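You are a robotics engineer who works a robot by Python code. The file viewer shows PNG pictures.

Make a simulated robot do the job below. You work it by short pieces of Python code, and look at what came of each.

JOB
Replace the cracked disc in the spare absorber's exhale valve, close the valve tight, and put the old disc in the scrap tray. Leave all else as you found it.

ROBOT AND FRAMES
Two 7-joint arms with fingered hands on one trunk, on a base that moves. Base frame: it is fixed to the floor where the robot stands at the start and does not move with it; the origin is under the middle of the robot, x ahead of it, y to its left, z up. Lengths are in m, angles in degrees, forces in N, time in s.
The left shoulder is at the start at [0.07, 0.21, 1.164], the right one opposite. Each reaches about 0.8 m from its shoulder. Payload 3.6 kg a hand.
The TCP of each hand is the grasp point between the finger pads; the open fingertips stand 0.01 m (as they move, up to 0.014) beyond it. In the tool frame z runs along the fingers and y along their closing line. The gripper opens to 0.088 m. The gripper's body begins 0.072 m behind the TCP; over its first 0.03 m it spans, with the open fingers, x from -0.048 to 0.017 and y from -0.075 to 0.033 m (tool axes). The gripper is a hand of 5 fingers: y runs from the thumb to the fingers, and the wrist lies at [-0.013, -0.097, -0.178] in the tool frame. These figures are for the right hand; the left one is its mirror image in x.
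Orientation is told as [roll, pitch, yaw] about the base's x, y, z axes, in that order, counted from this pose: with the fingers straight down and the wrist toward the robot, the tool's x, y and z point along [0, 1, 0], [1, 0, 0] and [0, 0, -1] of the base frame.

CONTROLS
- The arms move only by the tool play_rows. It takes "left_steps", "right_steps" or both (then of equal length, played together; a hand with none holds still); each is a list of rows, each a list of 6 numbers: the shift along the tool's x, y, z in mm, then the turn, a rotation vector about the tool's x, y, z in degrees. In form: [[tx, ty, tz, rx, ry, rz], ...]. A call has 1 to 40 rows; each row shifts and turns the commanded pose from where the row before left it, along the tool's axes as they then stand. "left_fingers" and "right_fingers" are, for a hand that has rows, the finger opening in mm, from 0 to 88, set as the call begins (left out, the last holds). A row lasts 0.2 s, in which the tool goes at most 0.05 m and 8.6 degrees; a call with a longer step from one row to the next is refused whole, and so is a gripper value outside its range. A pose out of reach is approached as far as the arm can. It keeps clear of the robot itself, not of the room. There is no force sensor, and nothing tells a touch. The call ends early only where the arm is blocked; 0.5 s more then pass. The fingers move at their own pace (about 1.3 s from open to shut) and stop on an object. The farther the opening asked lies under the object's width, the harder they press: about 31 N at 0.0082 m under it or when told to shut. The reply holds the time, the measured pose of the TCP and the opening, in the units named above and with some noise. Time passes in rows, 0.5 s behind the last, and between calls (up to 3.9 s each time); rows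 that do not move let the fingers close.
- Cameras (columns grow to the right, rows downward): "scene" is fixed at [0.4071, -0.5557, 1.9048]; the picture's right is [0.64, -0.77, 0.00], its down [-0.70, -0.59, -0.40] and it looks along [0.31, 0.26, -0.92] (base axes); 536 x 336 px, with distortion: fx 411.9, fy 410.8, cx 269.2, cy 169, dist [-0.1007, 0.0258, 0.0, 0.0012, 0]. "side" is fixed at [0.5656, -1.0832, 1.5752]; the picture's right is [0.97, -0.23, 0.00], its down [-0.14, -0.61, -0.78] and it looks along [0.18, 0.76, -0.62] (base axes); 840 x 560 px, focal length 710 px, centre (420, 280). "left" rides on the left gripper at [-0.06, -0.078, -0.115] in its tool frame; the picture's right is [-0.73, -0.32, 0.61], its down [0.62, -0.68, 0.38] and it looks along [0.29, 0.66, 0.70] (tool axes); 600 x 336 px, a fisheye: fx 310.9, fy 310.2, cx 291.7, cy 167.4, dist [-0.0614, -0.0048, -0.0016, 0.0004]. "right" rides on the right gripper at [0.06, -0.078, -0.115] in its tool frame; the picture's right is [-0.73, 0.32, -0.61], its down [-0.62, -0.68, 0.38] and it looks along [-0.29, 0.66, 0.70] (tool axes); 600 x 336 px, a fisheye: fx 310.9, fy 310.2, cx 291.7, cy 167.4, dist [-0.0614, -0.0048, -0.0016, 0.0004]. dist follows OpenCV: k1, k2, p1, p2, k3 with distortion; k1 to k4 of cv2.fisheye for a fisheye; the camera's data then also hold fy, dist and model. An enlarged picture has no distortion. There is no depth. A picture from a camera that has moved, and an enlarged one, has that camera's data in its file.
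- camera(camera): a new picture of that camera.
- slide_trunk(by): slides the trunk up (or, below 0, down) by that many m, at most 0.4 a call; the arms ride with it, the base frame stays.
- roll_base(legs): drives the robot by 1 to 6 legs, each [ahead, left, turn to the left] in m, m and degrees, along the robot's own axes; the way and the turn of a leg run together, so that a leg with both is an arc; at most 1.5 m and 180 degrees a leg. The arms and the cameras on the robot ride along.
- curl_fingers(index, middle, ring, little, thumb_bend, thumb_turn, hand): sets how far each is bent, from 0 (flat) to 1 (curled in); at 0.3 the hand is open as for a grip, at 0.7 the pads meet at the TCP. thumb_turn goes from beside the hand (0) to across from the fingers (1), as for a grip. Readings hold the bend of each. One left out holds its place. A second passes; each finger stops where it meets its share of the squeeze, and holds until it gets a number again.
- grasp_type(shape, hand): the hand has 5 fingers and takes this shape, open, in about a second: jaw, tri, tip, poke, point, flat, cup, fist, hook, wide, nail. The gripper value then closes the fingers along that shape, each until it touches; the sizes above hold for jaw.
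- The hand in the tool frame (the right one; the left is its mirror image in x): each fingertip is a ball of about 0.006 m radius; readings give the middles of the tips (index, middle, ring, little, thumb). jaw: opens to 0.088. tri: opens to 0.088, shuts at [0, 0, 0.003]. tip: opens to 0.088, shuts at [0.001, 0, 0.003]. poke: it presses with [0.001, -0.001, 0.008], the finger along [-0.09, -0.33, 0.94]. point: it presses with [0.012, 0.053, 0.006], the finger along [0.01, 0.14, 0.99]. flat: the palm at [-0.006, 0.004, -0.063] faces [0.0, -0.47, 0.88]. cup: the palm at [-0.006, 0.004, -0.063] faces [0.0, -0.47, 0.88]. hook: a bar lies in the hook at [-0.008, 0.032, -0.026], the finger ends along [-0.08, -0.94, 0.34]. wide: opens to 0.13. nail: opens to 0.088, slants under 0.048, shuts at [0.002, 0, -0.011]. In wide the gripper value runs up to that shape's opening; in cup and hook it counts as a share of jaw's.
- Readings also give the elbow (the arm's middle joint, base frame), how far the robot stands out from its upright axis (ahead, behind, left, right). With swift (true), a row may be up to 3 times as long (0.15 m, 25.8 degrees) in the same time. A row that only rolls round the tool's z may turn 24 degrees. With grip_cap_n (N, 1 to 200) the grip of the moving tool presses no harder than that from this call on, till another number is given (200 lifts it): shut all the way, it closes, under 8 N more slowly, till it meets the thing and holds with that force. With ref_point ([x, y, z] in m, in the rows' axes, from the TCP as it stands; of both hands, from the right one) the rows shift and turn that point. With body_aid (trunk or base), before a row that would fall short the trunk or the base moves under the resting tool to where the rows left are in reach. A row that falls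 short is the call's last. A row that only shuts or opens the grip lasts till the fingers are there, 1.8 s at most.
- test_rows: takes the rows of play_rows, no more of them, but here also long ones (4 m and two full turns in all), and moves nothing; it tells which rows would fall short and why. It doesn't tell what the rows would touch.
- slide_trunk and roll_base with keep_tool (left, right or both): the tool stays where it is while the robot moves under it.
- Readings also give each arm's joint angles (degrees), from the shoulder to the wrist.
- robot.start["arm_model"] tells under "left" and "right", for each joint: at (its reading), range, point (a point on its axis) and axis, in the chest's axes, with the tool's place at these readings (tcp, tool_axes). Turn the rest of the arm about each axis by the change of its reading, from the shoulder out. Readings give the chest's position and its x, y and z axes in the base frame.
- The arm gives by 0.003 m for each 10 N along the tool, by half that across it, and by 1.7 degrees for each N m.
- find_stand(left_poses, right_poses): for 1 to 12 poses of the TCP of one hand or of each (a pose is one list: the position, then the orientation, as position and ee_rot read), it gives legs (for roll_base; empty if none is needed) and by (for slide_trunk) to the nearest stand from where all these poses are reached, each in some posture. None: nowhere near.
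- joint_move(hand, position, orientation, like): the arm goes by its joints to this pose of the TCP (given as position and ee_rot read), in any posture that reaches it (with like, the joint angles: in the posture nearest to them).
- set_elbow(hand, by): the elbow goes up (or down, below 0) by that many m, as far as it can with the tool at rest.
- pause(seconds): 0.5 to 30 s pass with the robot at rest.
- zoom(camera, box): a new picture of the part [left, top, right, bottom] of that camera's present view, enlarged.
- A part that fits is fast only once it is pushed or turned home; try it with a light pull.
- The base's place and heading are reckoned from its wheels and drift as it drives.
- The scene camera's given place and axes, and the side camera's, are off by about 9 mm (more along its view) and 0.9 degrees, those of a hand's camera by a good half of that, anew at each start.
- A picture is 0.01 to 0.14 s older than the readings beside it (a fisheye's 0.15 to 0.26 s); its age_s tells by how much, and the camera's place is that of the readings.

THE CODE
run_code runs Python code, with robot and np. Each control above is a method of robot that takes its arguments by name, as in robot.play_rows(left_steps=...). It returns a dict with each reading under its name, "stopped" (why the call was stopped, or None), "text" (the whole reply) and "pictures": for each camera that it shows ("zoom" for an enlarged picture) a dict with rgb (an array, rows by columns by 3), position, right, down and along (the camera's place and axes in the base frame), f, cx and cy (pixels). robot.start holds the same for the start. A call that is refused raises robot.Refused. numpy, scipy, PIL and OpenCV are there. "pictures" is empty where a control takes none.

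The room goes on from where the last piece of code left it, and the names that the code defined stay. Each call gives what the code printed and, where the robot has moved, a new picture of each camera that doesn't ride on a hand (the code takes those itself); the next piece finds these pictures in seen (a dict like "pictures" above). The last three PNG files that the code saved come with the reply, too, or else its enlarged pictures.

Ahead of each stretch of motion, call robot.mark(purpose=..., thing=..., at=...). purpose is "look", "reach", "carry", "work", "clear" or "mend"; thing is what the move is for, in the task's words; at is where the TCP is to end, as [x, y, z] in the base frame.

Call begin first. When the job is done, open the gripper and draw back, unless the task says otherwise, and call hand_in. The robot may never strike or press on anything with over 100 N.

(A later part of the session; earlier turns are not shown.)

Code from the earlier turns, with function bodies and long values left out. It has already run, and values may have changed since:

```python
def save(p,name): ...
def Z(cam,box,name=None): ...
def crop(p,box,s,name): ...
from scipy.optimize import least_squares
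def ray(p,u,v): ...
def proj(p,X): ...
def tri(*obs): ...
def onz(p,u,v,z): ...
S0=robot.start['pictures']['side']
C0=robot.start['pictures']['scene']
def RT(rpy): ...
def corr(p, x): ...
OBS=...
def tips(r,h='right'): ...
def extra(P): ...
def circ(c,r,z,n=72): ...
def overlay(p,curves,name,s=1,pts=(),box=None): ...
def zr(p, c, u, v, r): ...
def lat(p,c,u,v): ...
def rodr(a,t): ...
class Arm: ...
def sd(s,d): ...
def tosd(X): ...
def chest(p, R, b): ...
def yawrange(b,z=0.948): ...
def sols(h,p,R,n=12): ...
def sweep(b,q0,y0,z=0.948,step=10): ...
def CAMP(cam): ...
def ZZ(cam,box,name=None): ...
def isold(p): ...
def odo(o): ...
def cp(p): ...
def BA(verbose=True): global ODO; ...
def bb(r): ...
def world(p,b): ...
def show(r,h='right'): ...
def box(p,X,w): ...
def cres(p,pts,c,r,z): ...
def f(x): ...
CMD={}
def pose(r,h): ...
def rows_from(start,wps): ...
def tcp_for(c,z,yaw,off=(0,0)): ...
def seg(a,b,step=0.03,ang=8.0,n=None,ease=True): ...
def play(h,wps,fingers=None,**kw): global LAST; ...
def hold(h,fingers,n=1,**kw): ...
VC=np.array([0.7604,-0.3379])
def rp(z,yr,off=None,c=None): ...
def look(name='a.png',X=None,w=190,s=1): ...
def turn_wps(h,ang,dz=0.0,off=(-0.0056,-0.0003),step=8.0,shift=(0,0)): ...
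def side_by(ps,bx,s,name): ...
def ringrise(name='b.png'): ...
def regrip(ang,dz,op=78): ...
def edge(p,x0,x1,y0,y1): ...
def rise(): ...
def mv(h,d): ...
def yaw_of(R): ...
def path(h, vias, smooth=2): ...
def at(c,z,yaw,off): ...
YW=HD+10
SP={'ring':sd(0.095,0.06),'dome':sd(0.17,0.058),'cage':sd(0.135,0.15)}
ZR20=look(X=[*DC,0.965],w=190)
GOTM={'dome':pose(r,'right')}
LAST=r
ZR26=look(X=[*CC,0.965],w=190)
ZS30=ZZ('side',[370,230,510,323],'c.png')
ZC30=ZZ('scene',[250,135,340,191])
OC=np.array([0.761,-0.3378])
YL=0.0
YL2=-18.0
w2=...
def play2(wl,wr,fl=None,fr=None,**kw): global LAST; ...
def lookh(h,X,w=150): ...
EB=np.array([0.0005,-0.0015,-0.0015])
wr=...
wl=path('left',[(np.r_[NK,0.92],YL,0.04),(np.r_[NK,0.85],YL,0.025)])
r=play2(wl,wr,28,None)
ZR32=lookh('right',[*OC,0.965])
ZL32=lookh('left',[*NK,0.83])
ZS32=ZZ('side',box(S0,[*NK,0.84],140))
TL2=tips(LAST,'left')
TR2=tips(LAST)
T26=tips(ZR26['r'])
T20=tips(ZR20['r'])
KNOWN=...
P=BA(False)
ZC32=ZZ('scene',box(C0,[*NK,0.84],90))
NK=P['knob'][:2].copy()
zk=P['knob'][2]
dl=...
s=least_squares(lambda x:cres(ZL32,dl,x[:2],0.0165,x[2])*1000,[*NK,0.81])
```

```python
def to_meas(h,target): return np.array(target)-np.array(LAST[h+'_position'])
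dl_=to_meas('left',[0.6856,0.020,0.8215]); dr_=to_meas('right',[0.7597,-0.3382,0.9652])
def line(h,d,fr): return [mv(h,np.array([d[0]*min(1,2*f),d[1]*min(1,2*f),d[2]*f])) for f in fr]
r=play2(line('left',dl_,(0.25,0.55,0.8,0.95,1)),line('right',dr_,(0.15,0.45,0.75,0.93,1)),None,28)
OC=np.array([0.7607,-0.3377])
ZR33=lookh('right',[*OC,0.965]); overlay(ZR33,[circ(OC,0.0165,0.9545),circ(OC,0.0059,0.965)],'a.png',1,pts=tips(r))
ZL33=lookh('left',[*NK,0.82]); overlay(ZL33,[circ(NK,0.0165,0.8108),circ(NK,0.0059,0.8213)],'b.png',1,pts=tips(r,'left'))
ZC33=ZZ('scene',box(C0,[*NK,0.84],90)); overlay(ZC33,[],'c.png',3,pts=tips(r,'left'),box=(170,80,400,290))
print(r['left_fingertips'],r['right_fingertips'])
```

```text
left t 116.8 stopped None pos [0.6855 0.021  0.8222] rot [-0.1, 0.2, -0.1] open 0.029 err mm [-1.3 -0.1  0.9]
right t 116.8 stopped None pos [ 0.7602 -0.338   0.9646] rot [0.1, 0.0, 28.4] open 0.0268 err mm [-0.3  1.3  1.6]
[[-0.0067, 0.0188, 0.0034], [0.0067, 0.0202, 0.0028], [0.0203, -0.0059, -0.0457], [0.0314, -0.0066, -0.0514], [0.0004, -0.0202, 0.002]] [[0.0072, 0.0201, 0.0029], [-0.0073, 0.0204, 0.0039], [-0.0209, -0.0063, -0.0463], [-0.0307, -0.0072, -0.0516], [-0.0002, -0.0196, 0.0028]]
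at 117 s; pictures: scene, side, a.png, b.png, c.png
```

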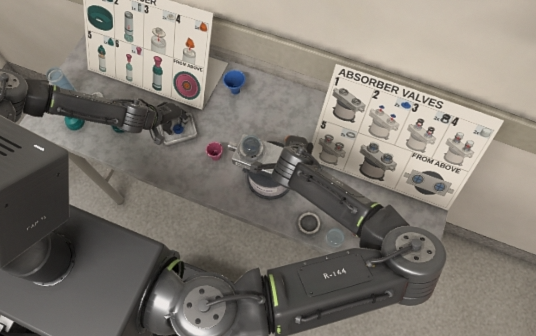

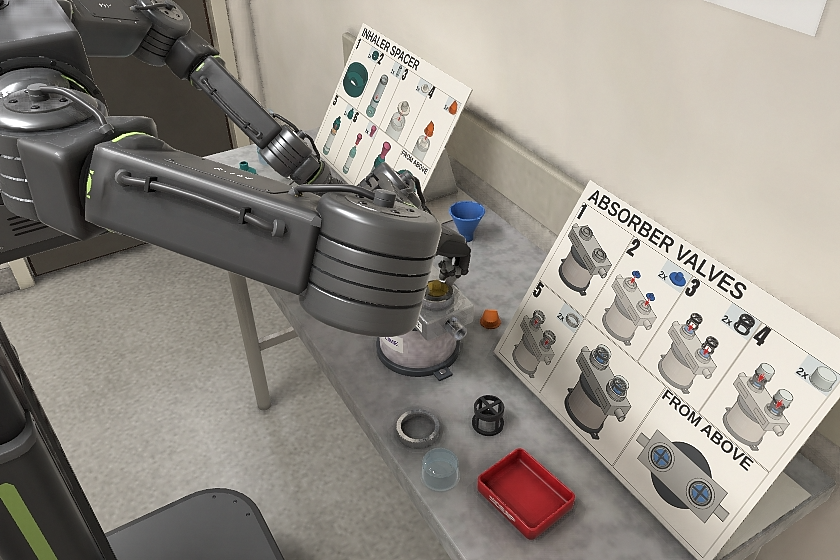

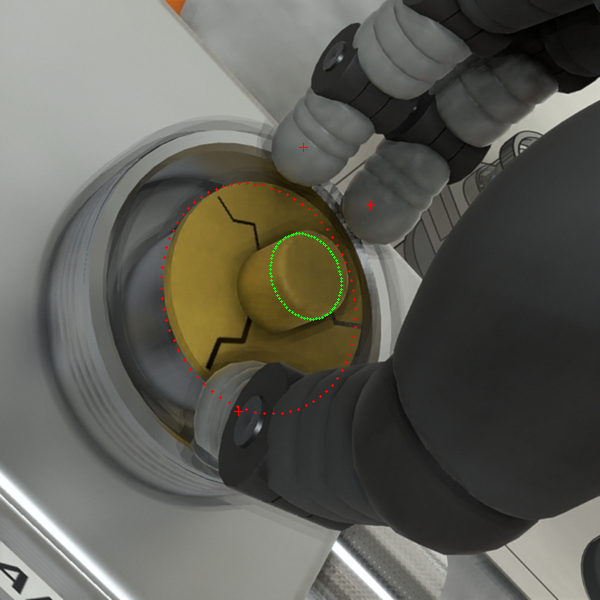

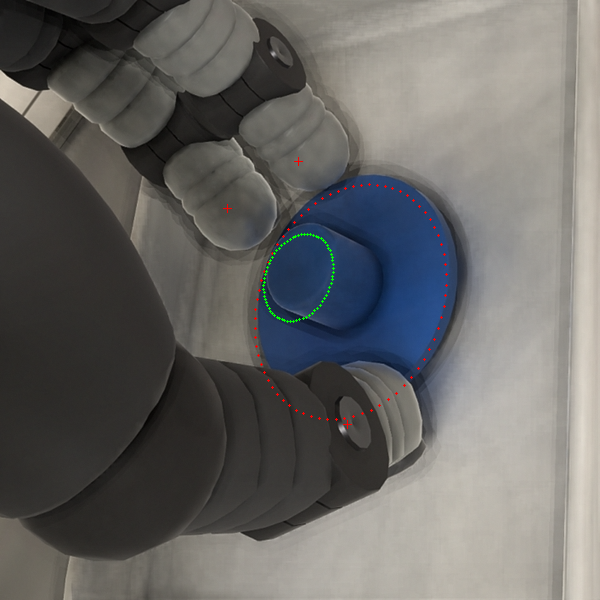

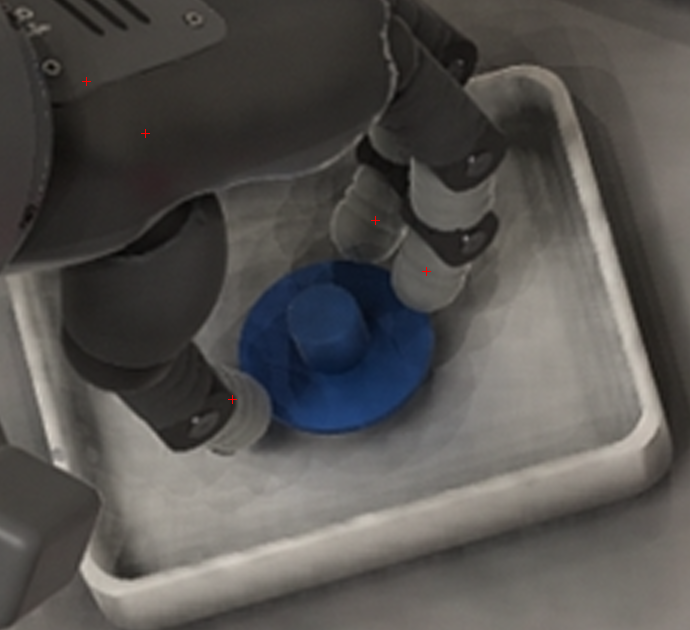

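```python
gl=mv('left',[0.0002,-0.0008,-0.0007]); gr=mv('right',[0,0,0.0002])
r=play2([gl]*5,[gr]*5,0,0,grip_cap_n=7); print(r['left_fingertips'],r['right_fingertips'])
GOTM['new']=pose(r,'left'); GOTM['old']=pose(r,'right')
ZR34=lookh('right',[*OC,0.965]); ZL34=lookh('left',[*NK,0.82])
side_by([ZR34,ZL34],(0,0,600,600),1,'a.png')
```

```text
left t 118.4 stopped None pos [0.6861 0.02   0.8216] rot [-0.1, 0.2, -0.1] open 0.0065 err mm [-0.9 -0.3  1. ]
right t 118.4 stopped None pos [ 0.76   -0.3386  0.966 ] rot [0.1, 0.0, 28.4] open 0.0037 err mm [-0.5  0.7  2.8]
[[-0.0063, 0.0078, 0.0029], [0.0073, 0.0076, 0.0025], [0.0194, -0.0059, -0.0478], [0.0301, -0.0071, -0.0535], [0.0004, -0.0105, 0.0012]] [[0.0072, 0.0088, 0.0029], [-0.0067, 0.0063, 0.0033], [-0.0209, -0.0065, -0.0493], [-0.03, -0.0072, -0.0546], [0.0002, -0.0078, 0.0023]]
at 118 s; pictures: scene, side, a.png
```

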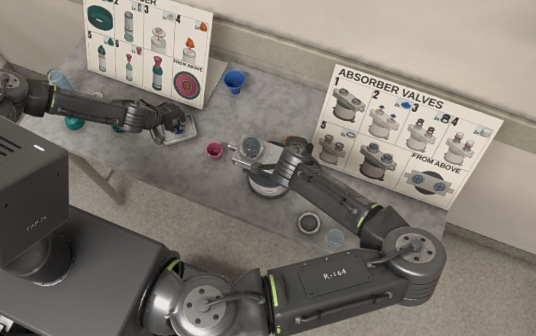

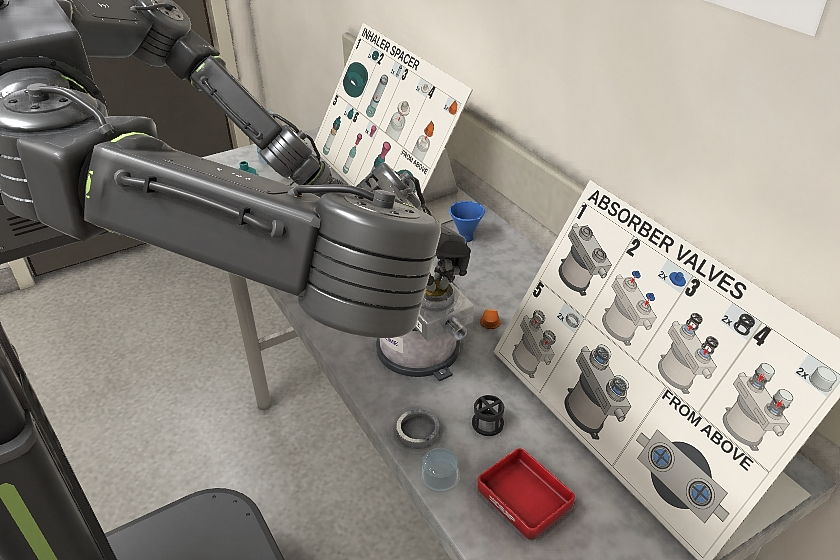

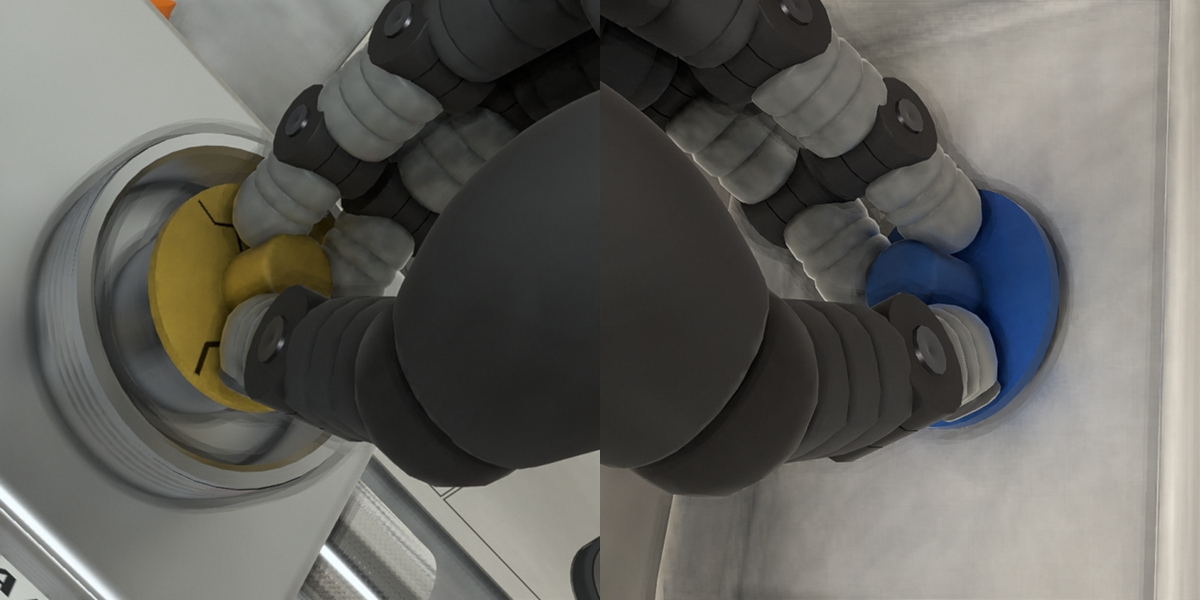

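```python
robot.mark(purpose='carry',thing='cracked disc and new disc',at=[0.76,-0.3386,1.0])
r=play2([mv('left',[0,0,dz]) for dz in(0.004,0.011,0.02,0.03,0.04)],[mv('right',[0,0,dz]) for dz in(0.003,0.009,0.017,0.027,0.035)]); print(r['left_fingertips'],r['right_fingertips'])
ZR35=lookh('right',[*OC,0.985],190); ZL35=lookh('left',[*NK,0.86])
side_by([ZR35,ZL35],(0,0,600,600),1,'a.png'); ZS35=ZZ('side',[370,230,510,323],'b.png'); ZC35=ZZ('scene',box(C0,[*NK,0.85],90),'c.png')
```

```text
left t 120.0 stopped None pos [0.6846 0.0204 0.8628] rot [-0.1, 0.2, 0.0] open 0.0049 err mm [-2.4  0.1  2.2]
right t 120.0 stopped None pos [ 0.7588 -0.3385  0.9994] rot [0.1, 0.0, 28.4] open 0.0037 err mm [-1.7  0.8  1.2]
[[-0.0079, 0.0074, 0.0032], [0.0087, 0.0077, 0.0037], [0.0205, -0.0041, -0.0546], [0.0311, -0.0051, -0.0581], [0.0004, -0.0105, 0.0012]] [[0.0072, 0.0088, 0.0029], [-0.0077, 0.0057, 0.0026], [-0.0213, -0.0041, -0.055], [-0.0316, -0.0051, -0.0587], [0.0002, -0.0078, 0.0023]]
at 120 s; pictures: scene, side, a.png, b.png, c.png
```

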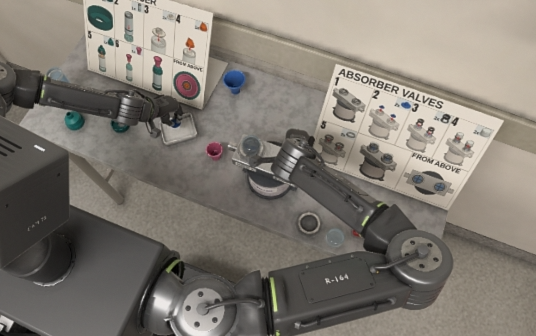

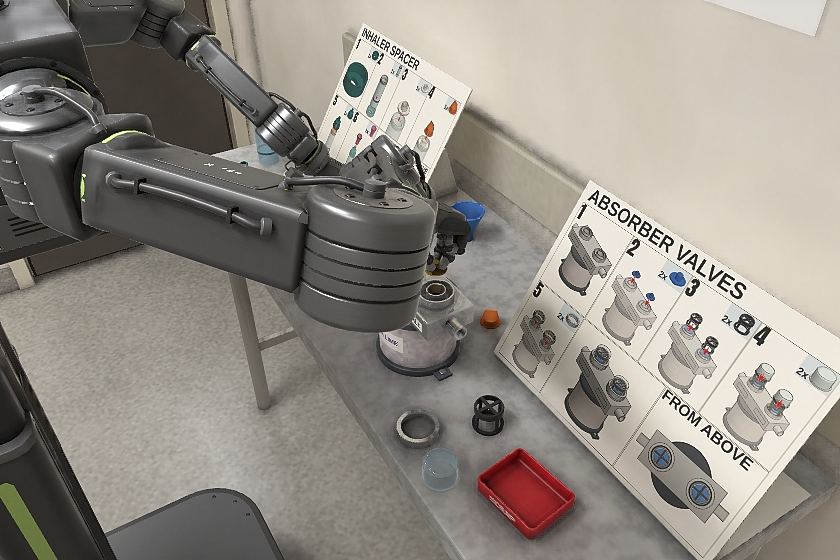

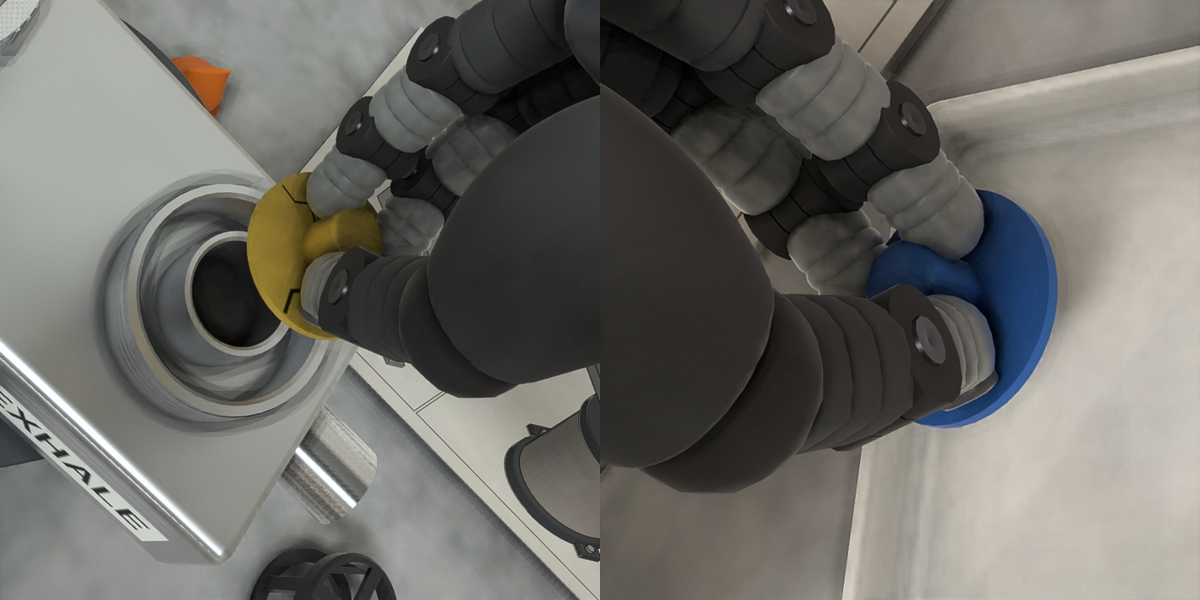

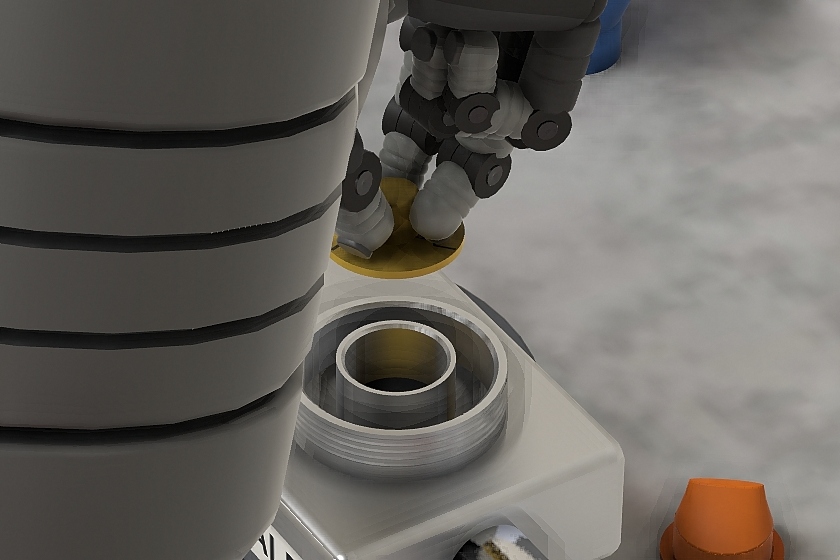

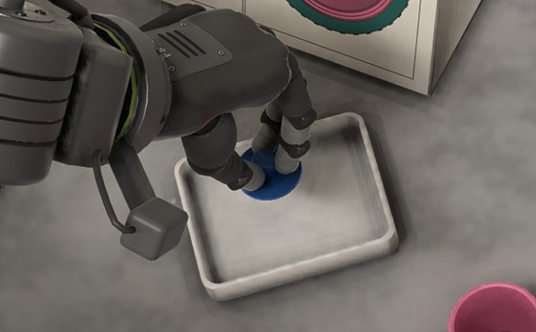

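```python
SC=np.mean([P[k][:2] for k in('scrapFL','scrapBL','scrapFR','scrapBR')],0); print(SC)
robot.mark(purpose='carry',thing='cracked disc to scrap tray, new disc to valve seat',at=[float(SC[0]),float(SC[1]),0.823])
wr=path('right',[(np.r_[sd(0.08,0.14),1.005],YW,0.03),(np.r_[sd(0.23,0.12),0.94],YW,0.04),(np.r_[SC,0.86],YW,0.035),(np.r_[SC,0.835],YW,0.013),(np.r_[SC,0.8225],YW,0.006)])
wl=path('left',[(np.r_[NK+[0.003,-0.02],0.95],YL,0.035),(np.r_[0.715,-0.13,1.022],-6,0.04),(np.r_[VC+[0.001,0.0],1.02],YL2,0.035),(np.r_[VC+[0.001,0],0.982],YL2,0.013)])
print(len(wr),len(wl))
r=play2(wl,wr); print(r['left_fingertips'],r['right_fingertips'],r['left_joint angles'])
ZS36=ZZ('side',box(S0,[*SC,0.82],140),'a.png')
ZL36=lookh('left',[*VC,0.965],160); crop(ZL36,(0,0,600,600),2,'b.png'); ZS37=ZZ('side',[370,230,510,323],'c.png')
```

```text
[ 0.8112 -0.5912]
16 18
left t 124.8 stopped None pos [ 0.7589 -0.3364  0.9835] rot [-0.2, -0.1, -17.8] open 0.0048 err mm [-2.5  1.5  1.5]
right t 124.8 stopped None pos [ 0.8095 -0.59    0.823 ] rot [0.1, 0.0, 28.4] open 0.002 err mm [-1.7  1.2  0.5]
[[-0.0079, 0.0074, 0.0032], [0.0087, 0.0077, 0.0037], [0.021, -0.0036, -0.0553], [0.0311, -0.0051, -0.0581], [0.0, -0.0088, 0.0023]] [[0.0069, 0.0084, 0.0042], [-0.0077, 0.0063, 0.0042], [-0.0213, -0.0041, -0.055], [-0.0316, -0.0051, -0.0587], [-0.0002, -0.0079, 0.0035]] [75.6, -4.3, -96.1, 82.2, 44.0, -62.1, 61.8]
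at 125 s; pictures: scene, side, a.png, b.png, c.png
```

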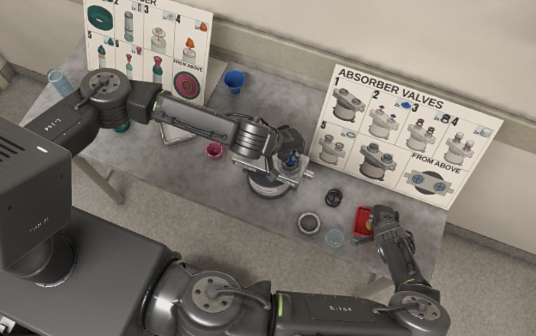

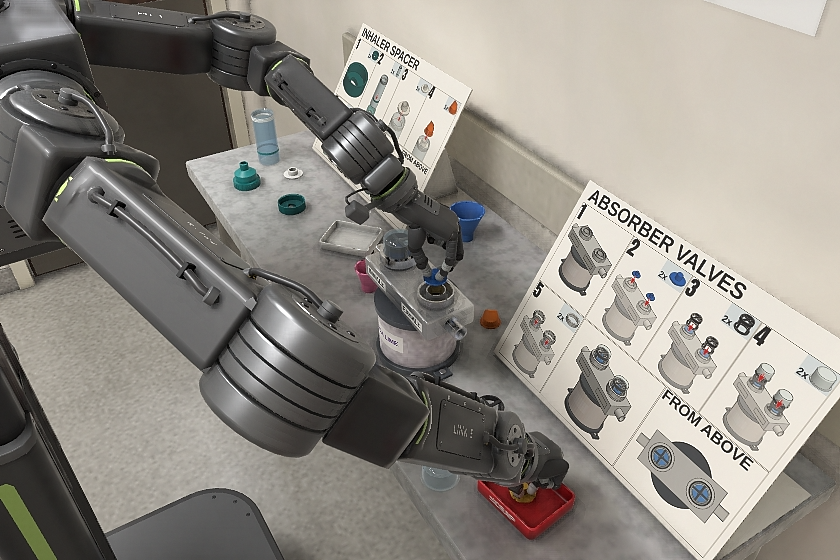

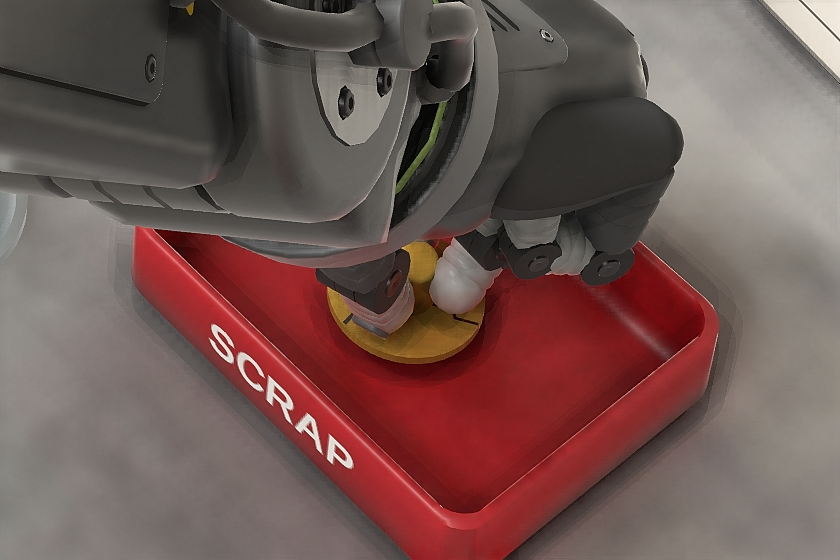

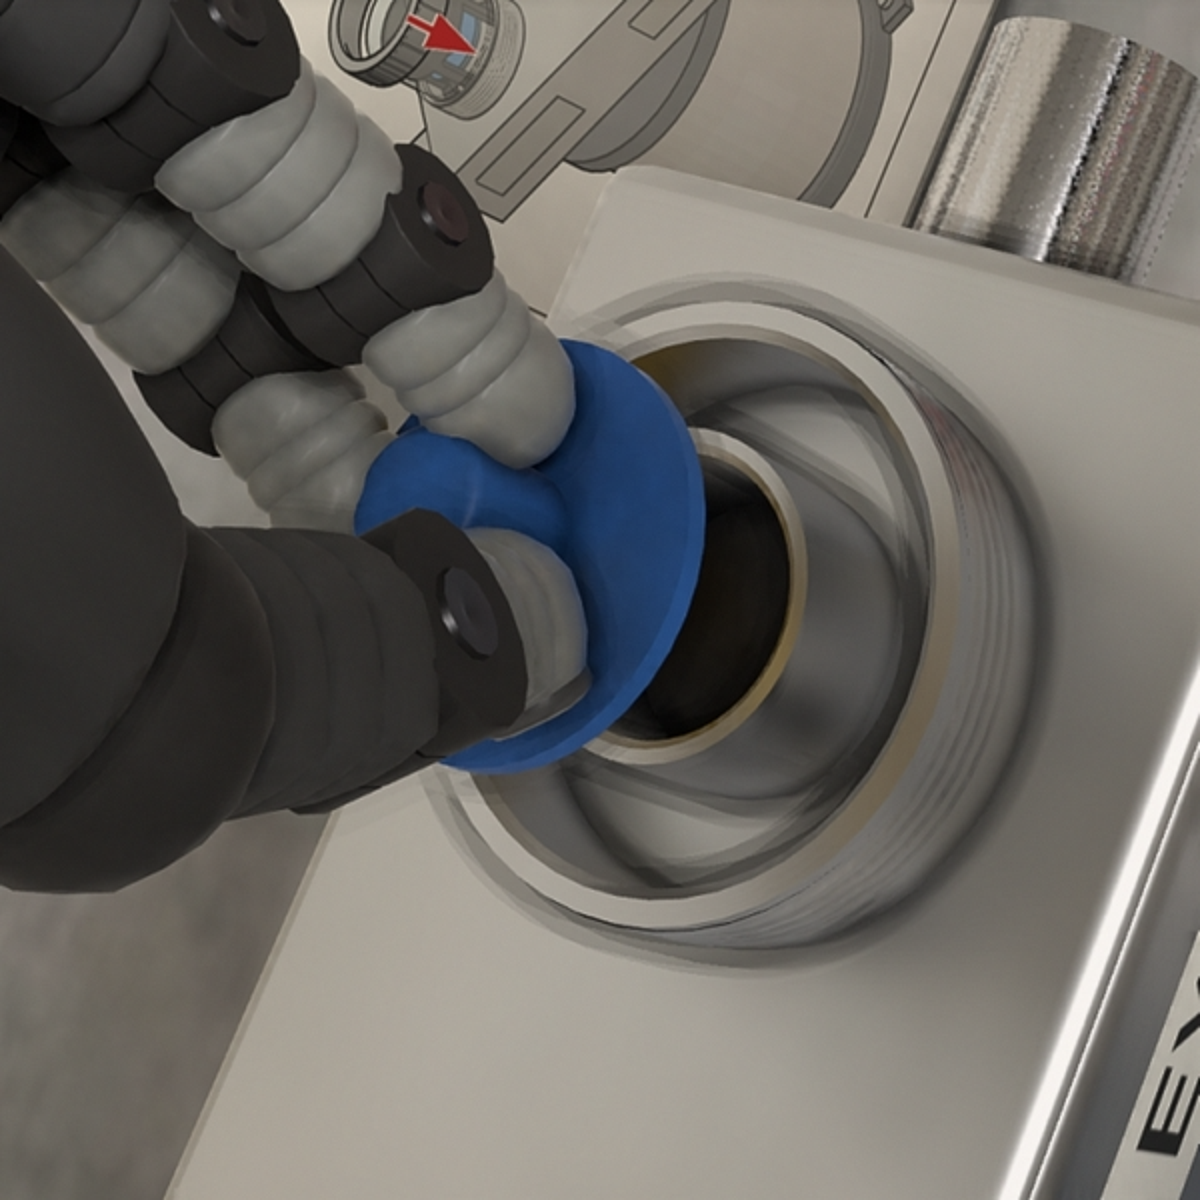

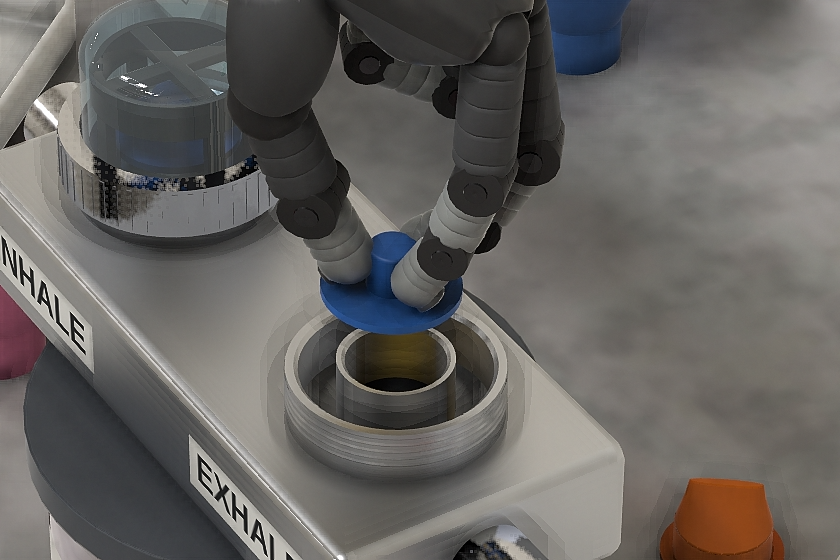

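```python
ZC37=ZZ('scene',[250,135,340,191]); crop(ZC37,(160,70,320,240),6,'a.png'); crop(ZS37,(280,220,520,440),5,'b.png')
def fitc(obs,r,z=None,x0=None):
    x0=[*VC,0.96] if x0 is None else x0
    if z is None:
        s=least_squares(lambda x:np.concatenate([cres(p,pts,x[:2],r,x[2]) for p,pts in obs])*1000,x0,x_scale=0.001); return s.x,round(float(np.std(s.fun)),2)
    s=least_squares(lambda x:np.concatenate([cres(p,pts,x[:2],r,z) for p,pts in obs])*1000,x0[:2],x_scale=0.001); return s.x,round(float(np.std(s.fun)),2)
dL=np.array([(570,339),(620,355),(660,395),(683,450),(690,510),(682,580),(655,650),(610,710),(550,748),(490,764),(440,760)])/2
sL=np.array([(700,428),(750,443),(790,490),(806,560),(800,630),(765,700),(715,745),(650,764),(590,750)])/2
cL=np.array([(730,302),(830,322),(910,400),(955,510),(958,620),(925,735),(860,840),(770,905),(670,928),(570,905),(490,850),(650,318)])/2
print('disc',fitc([(ZL36,dL)],0.0165),fitc([(ZL36,dL)],0.0165,0.9725))
print('seat',fitc([(ZL36,sL)],0.0141),fitc([(ZL36,sL)],0.0141,0.9518))
print('collar',fitc([(ZL36,cL)],0.026),fitc([(ZL36,cL)],0.026,0.950))
```

```text
disc (array([ 0.7611, -0.3356,  0.9718]), 0.11) (array([ 0.7607, -0.3357]), 0.11)
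seat (array([ 0.7617, -0.3369,  0.9517]), 0.11) (array([ 0.7616, -0.337 ]), 0.11)
collar (array([ 0.7611, -0.337 ,  0.9503]), 0.2) (array([ 0.7612, -0.337 ]), 0.2)
at 125 s; pictures: a.png, b.png
```

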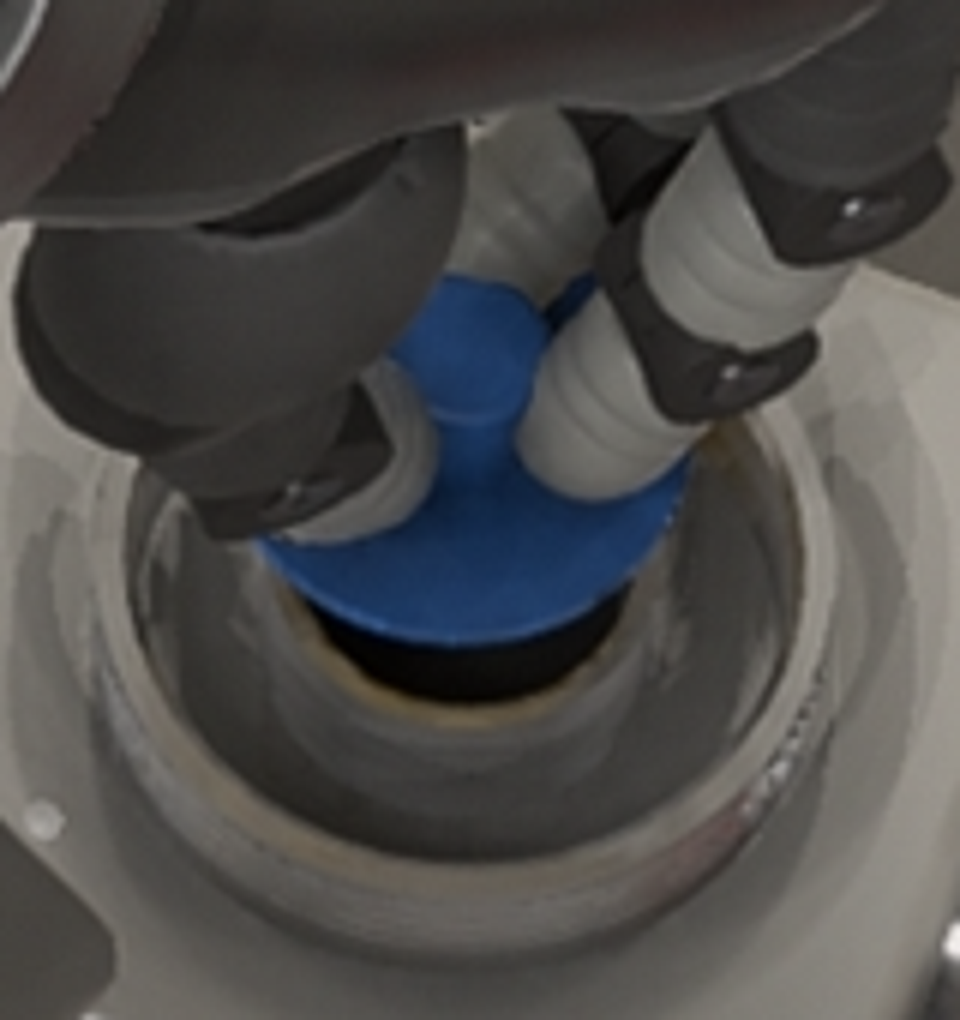

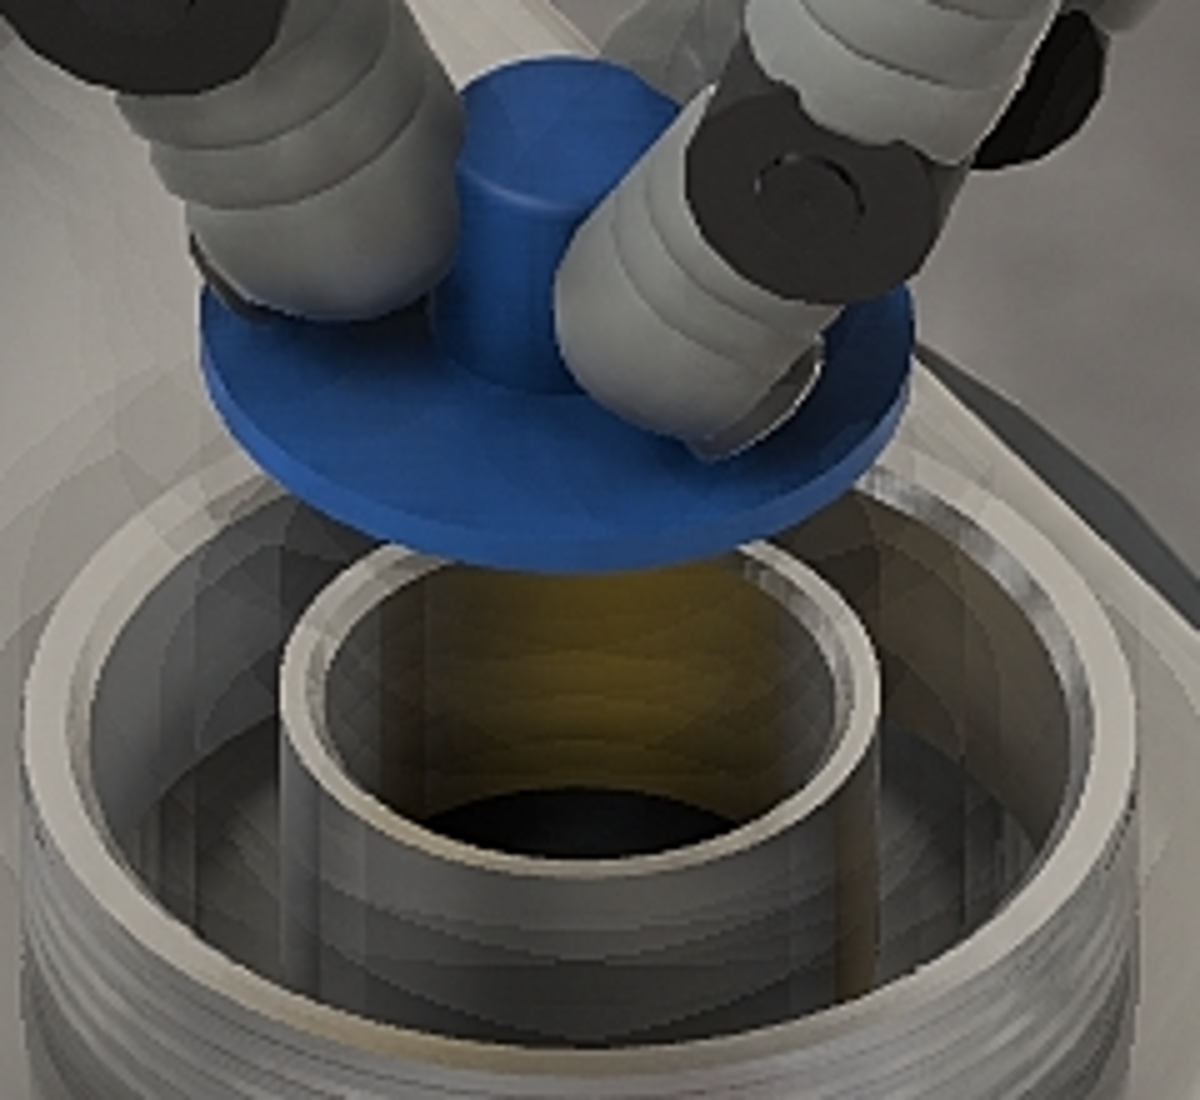

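```python
robot.mark(purpose='carry',thing='new disc',at=[0.7597,-0.3377,0.9655])
wl=line('left',np.array([0.0008,-0.0013,-0.011]),(0.2,0.45,0.7,0.9,1))
wr=[CMD['right']]*2+[mv('right',[0,0,dz]) for dz in(0.008,0.025,0.045)]
r=play2(wl,wr,None,28)
ZL38=lookh('left',[*VC,0.96],160); crop(ZL38,(0,0,600,600),2,'b.png'); ZS38=ZZ('side',[370,230,510,323]); crop(ZS38,(280,240,520,460),5,'c.png')
ZS39=ZZ('side',box(S0,[*SC,0.82],140),'a.png')
```

```text
left t 126.4 stopped None pos [ 0.7612 -0.3391  0.972 ] rot [-0.2, 0.0, -17.8] open 0.0048 err mm [-1.   0.1  1. ]
right t 126.4 stopped None pos [ 0.8092 -0.5916  0.8678] rot [0.1, 0.0, 28.4] open 0.0254 err mm [-2.  -0.4  0.3]
at 126 s; pictures: scene, side, b.png, c.png, a.png
```

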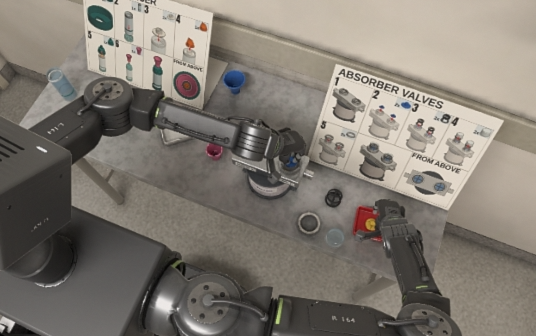

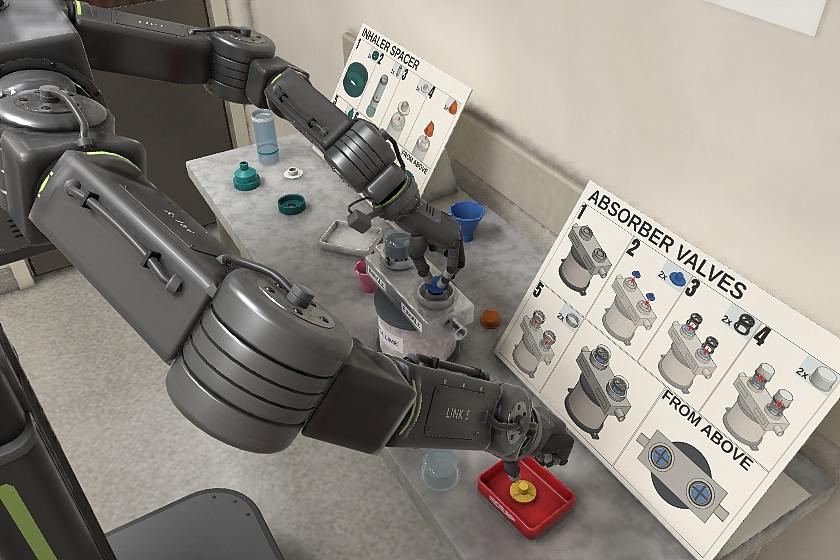

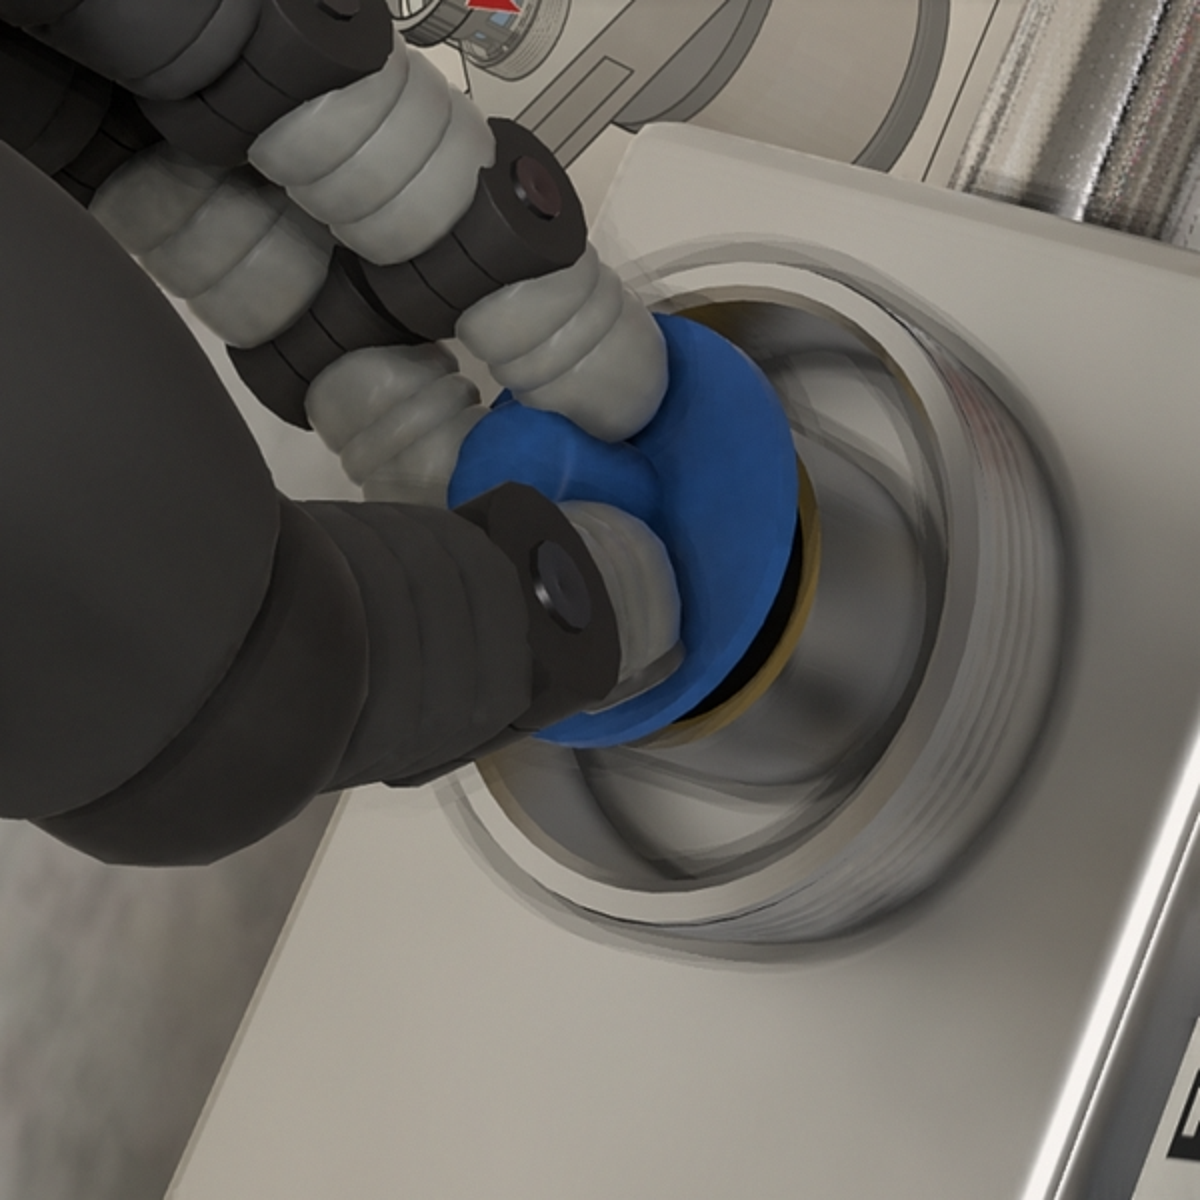

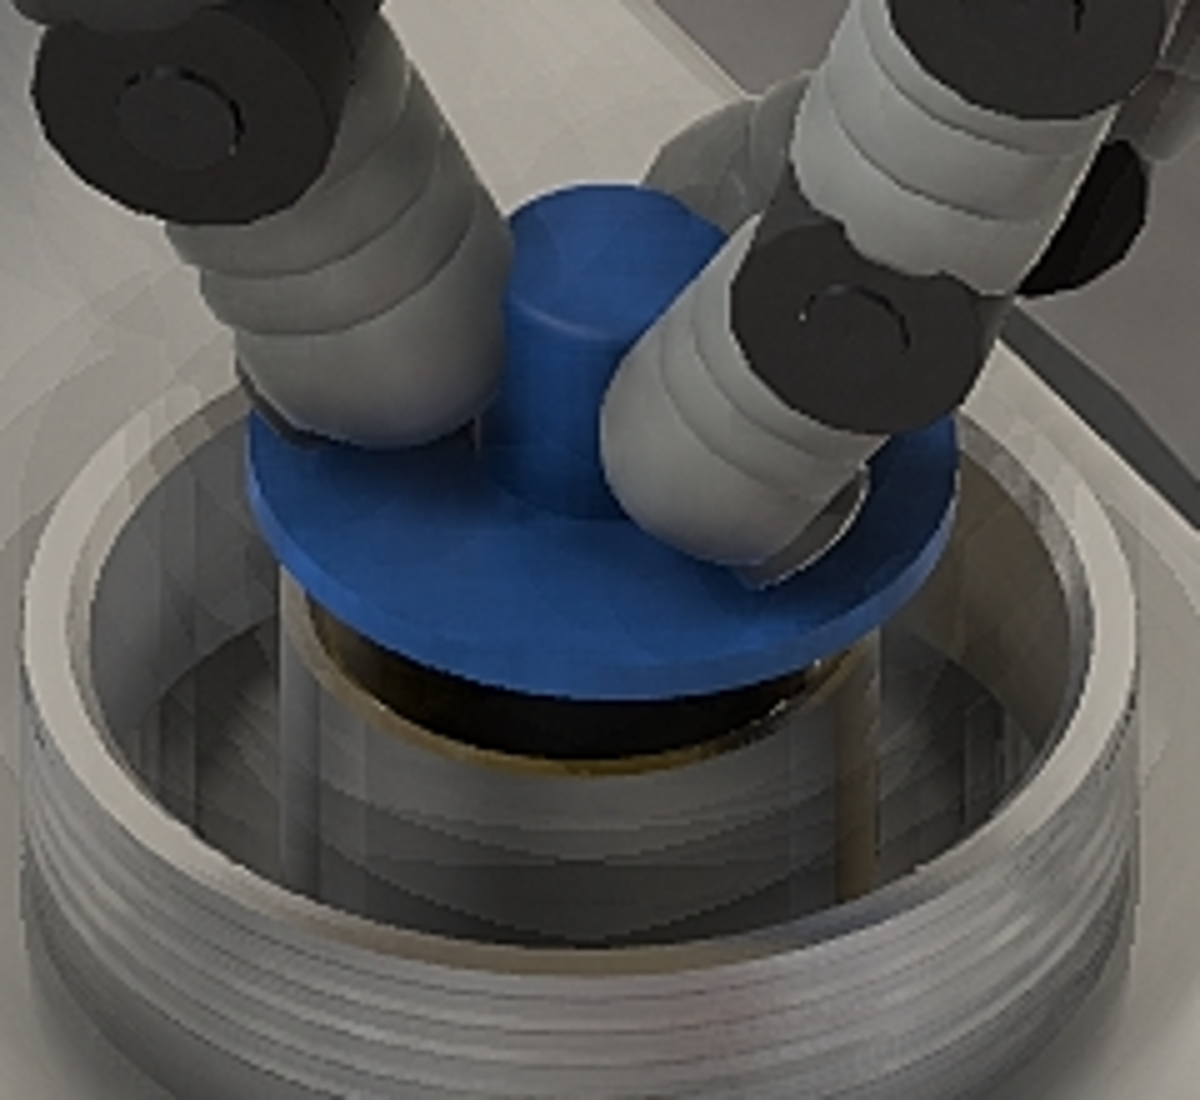

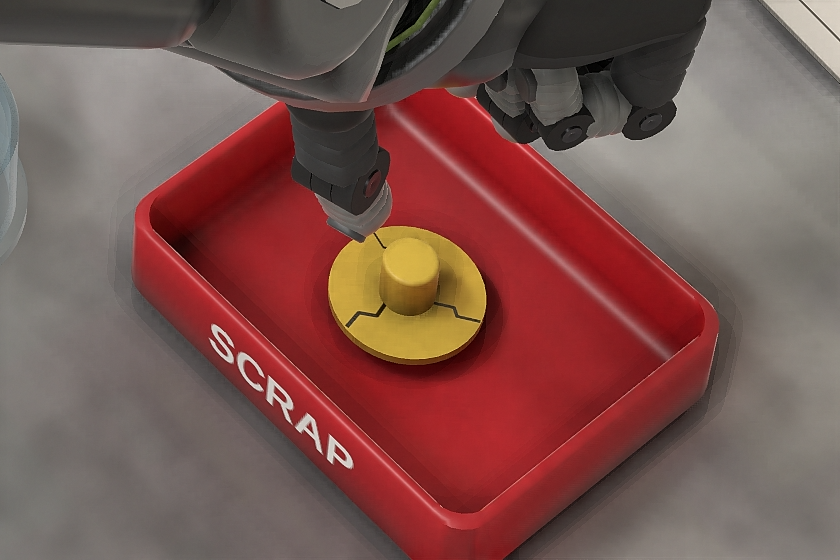

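```python
dL2=dL+np.array([93,-27])/2
cL2=np.array([(750,262),(850,285),(925,365),(972,480),(975,595),(940,720),(875,825),(780,898),(680,924),(580,902),(490,835)])/2
sL2=np.array([(800,460),(820,530),(815,605),(778,680),(725,728),(660,749)])/2
print('disc',fitc([(ZL38,dL2)],0.0165),fitc([(ZL38,dL2)],0.0165,0.9605))
print('seat',fitc([(ZL38,sL2)],0.0141,0.9518),'collar',fitc([(ZL38,cL2)],0.026),fitc([(ZL38,cL2)],0.026,0.950))
ZC38=ZZ('scene',[250,135,340,191]); crop(ZC38,(160,70,320,240),6,'a.png')
print(LAST['left_joint angles'])
```

```text
disc (array([ 0.7614, -0.34  ,  0.9608]), 0.11) (array([ 0.7616, -0.34  ]), 0.11)
seat (array([ 0.7602, -0.3388]), 0.12) collar (array([ 0.7598, -0.3389,  0.9504]), 0.22) (array([ 0.76  , -0.3389]), 0.22)
[71.5, -4.9, -93.5, 80.3, 40.7, -62.9, 59.2]
at 126 s; pictures: a.png
```

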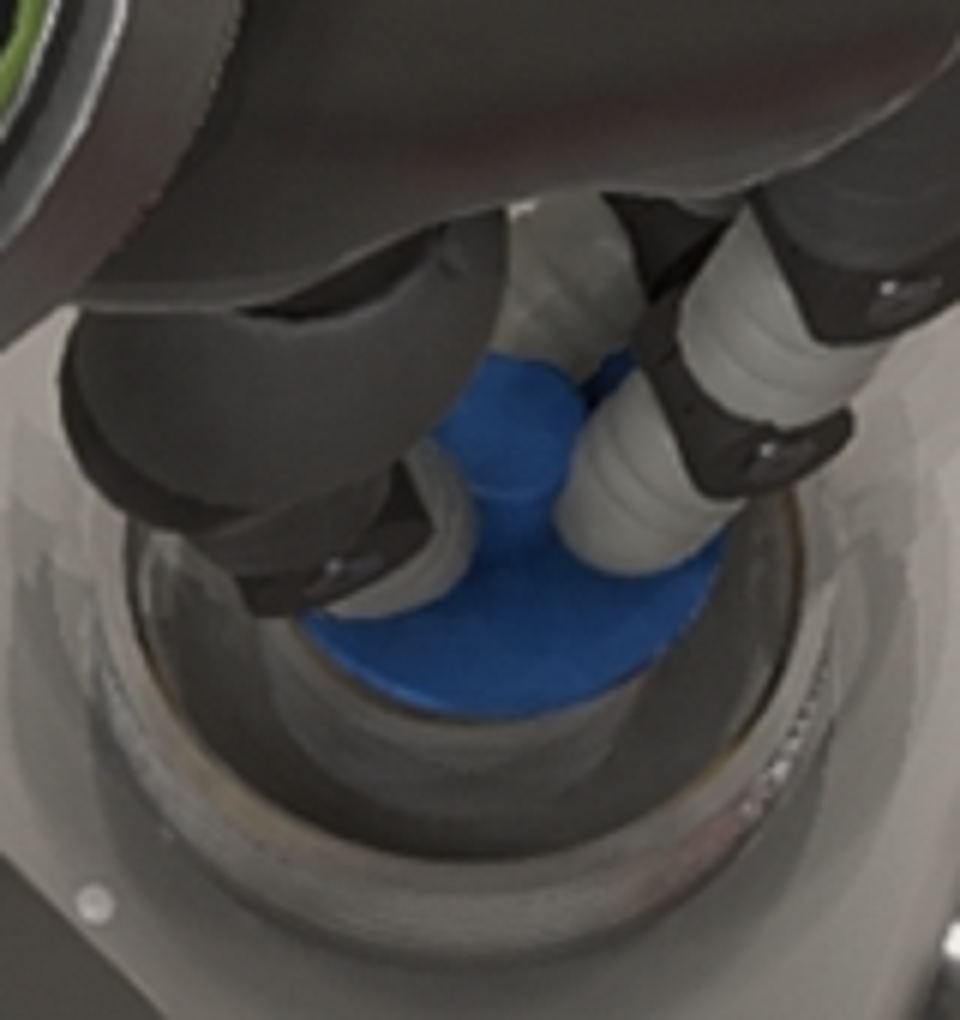

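```python
d=np.array([-0.001,0.001,0])
r=play('left',[mv('left',d+[0,0,dz]) for dz in(-0.0005,-0.002,-0.0035,-0.005,-0.0065)])
ZL40=lookh('left',[*VC,0.96],160); crop(ZL40,(0,0,600,600),1,'b.png'); ZS40=ZZ('side',[370,230,510,323]); side_by([ZS30,ZS40],(280,270,520,460),3,'c.png'); print(r['left_fingertips'])
```

```text
t 127.8 stopped None pos [ 0.76   -0.3367  0.9653] rot [-0.1, -0.1, -17.8] open 0.0048 err mm [-1.2  1.5  0.8] deg [-0.1 -0.1  0.2]
[[-0.0079, 0.0074, 0.0032], [0.0082, 0.0082, 0.0034], [0.021, -0.0036, -0.0553], [0.0311, -0.0051, -0.0581], [0.0, -0.0088, 0.0023]]
at 128 s; pictures: scene, side, b.png, c.png
```

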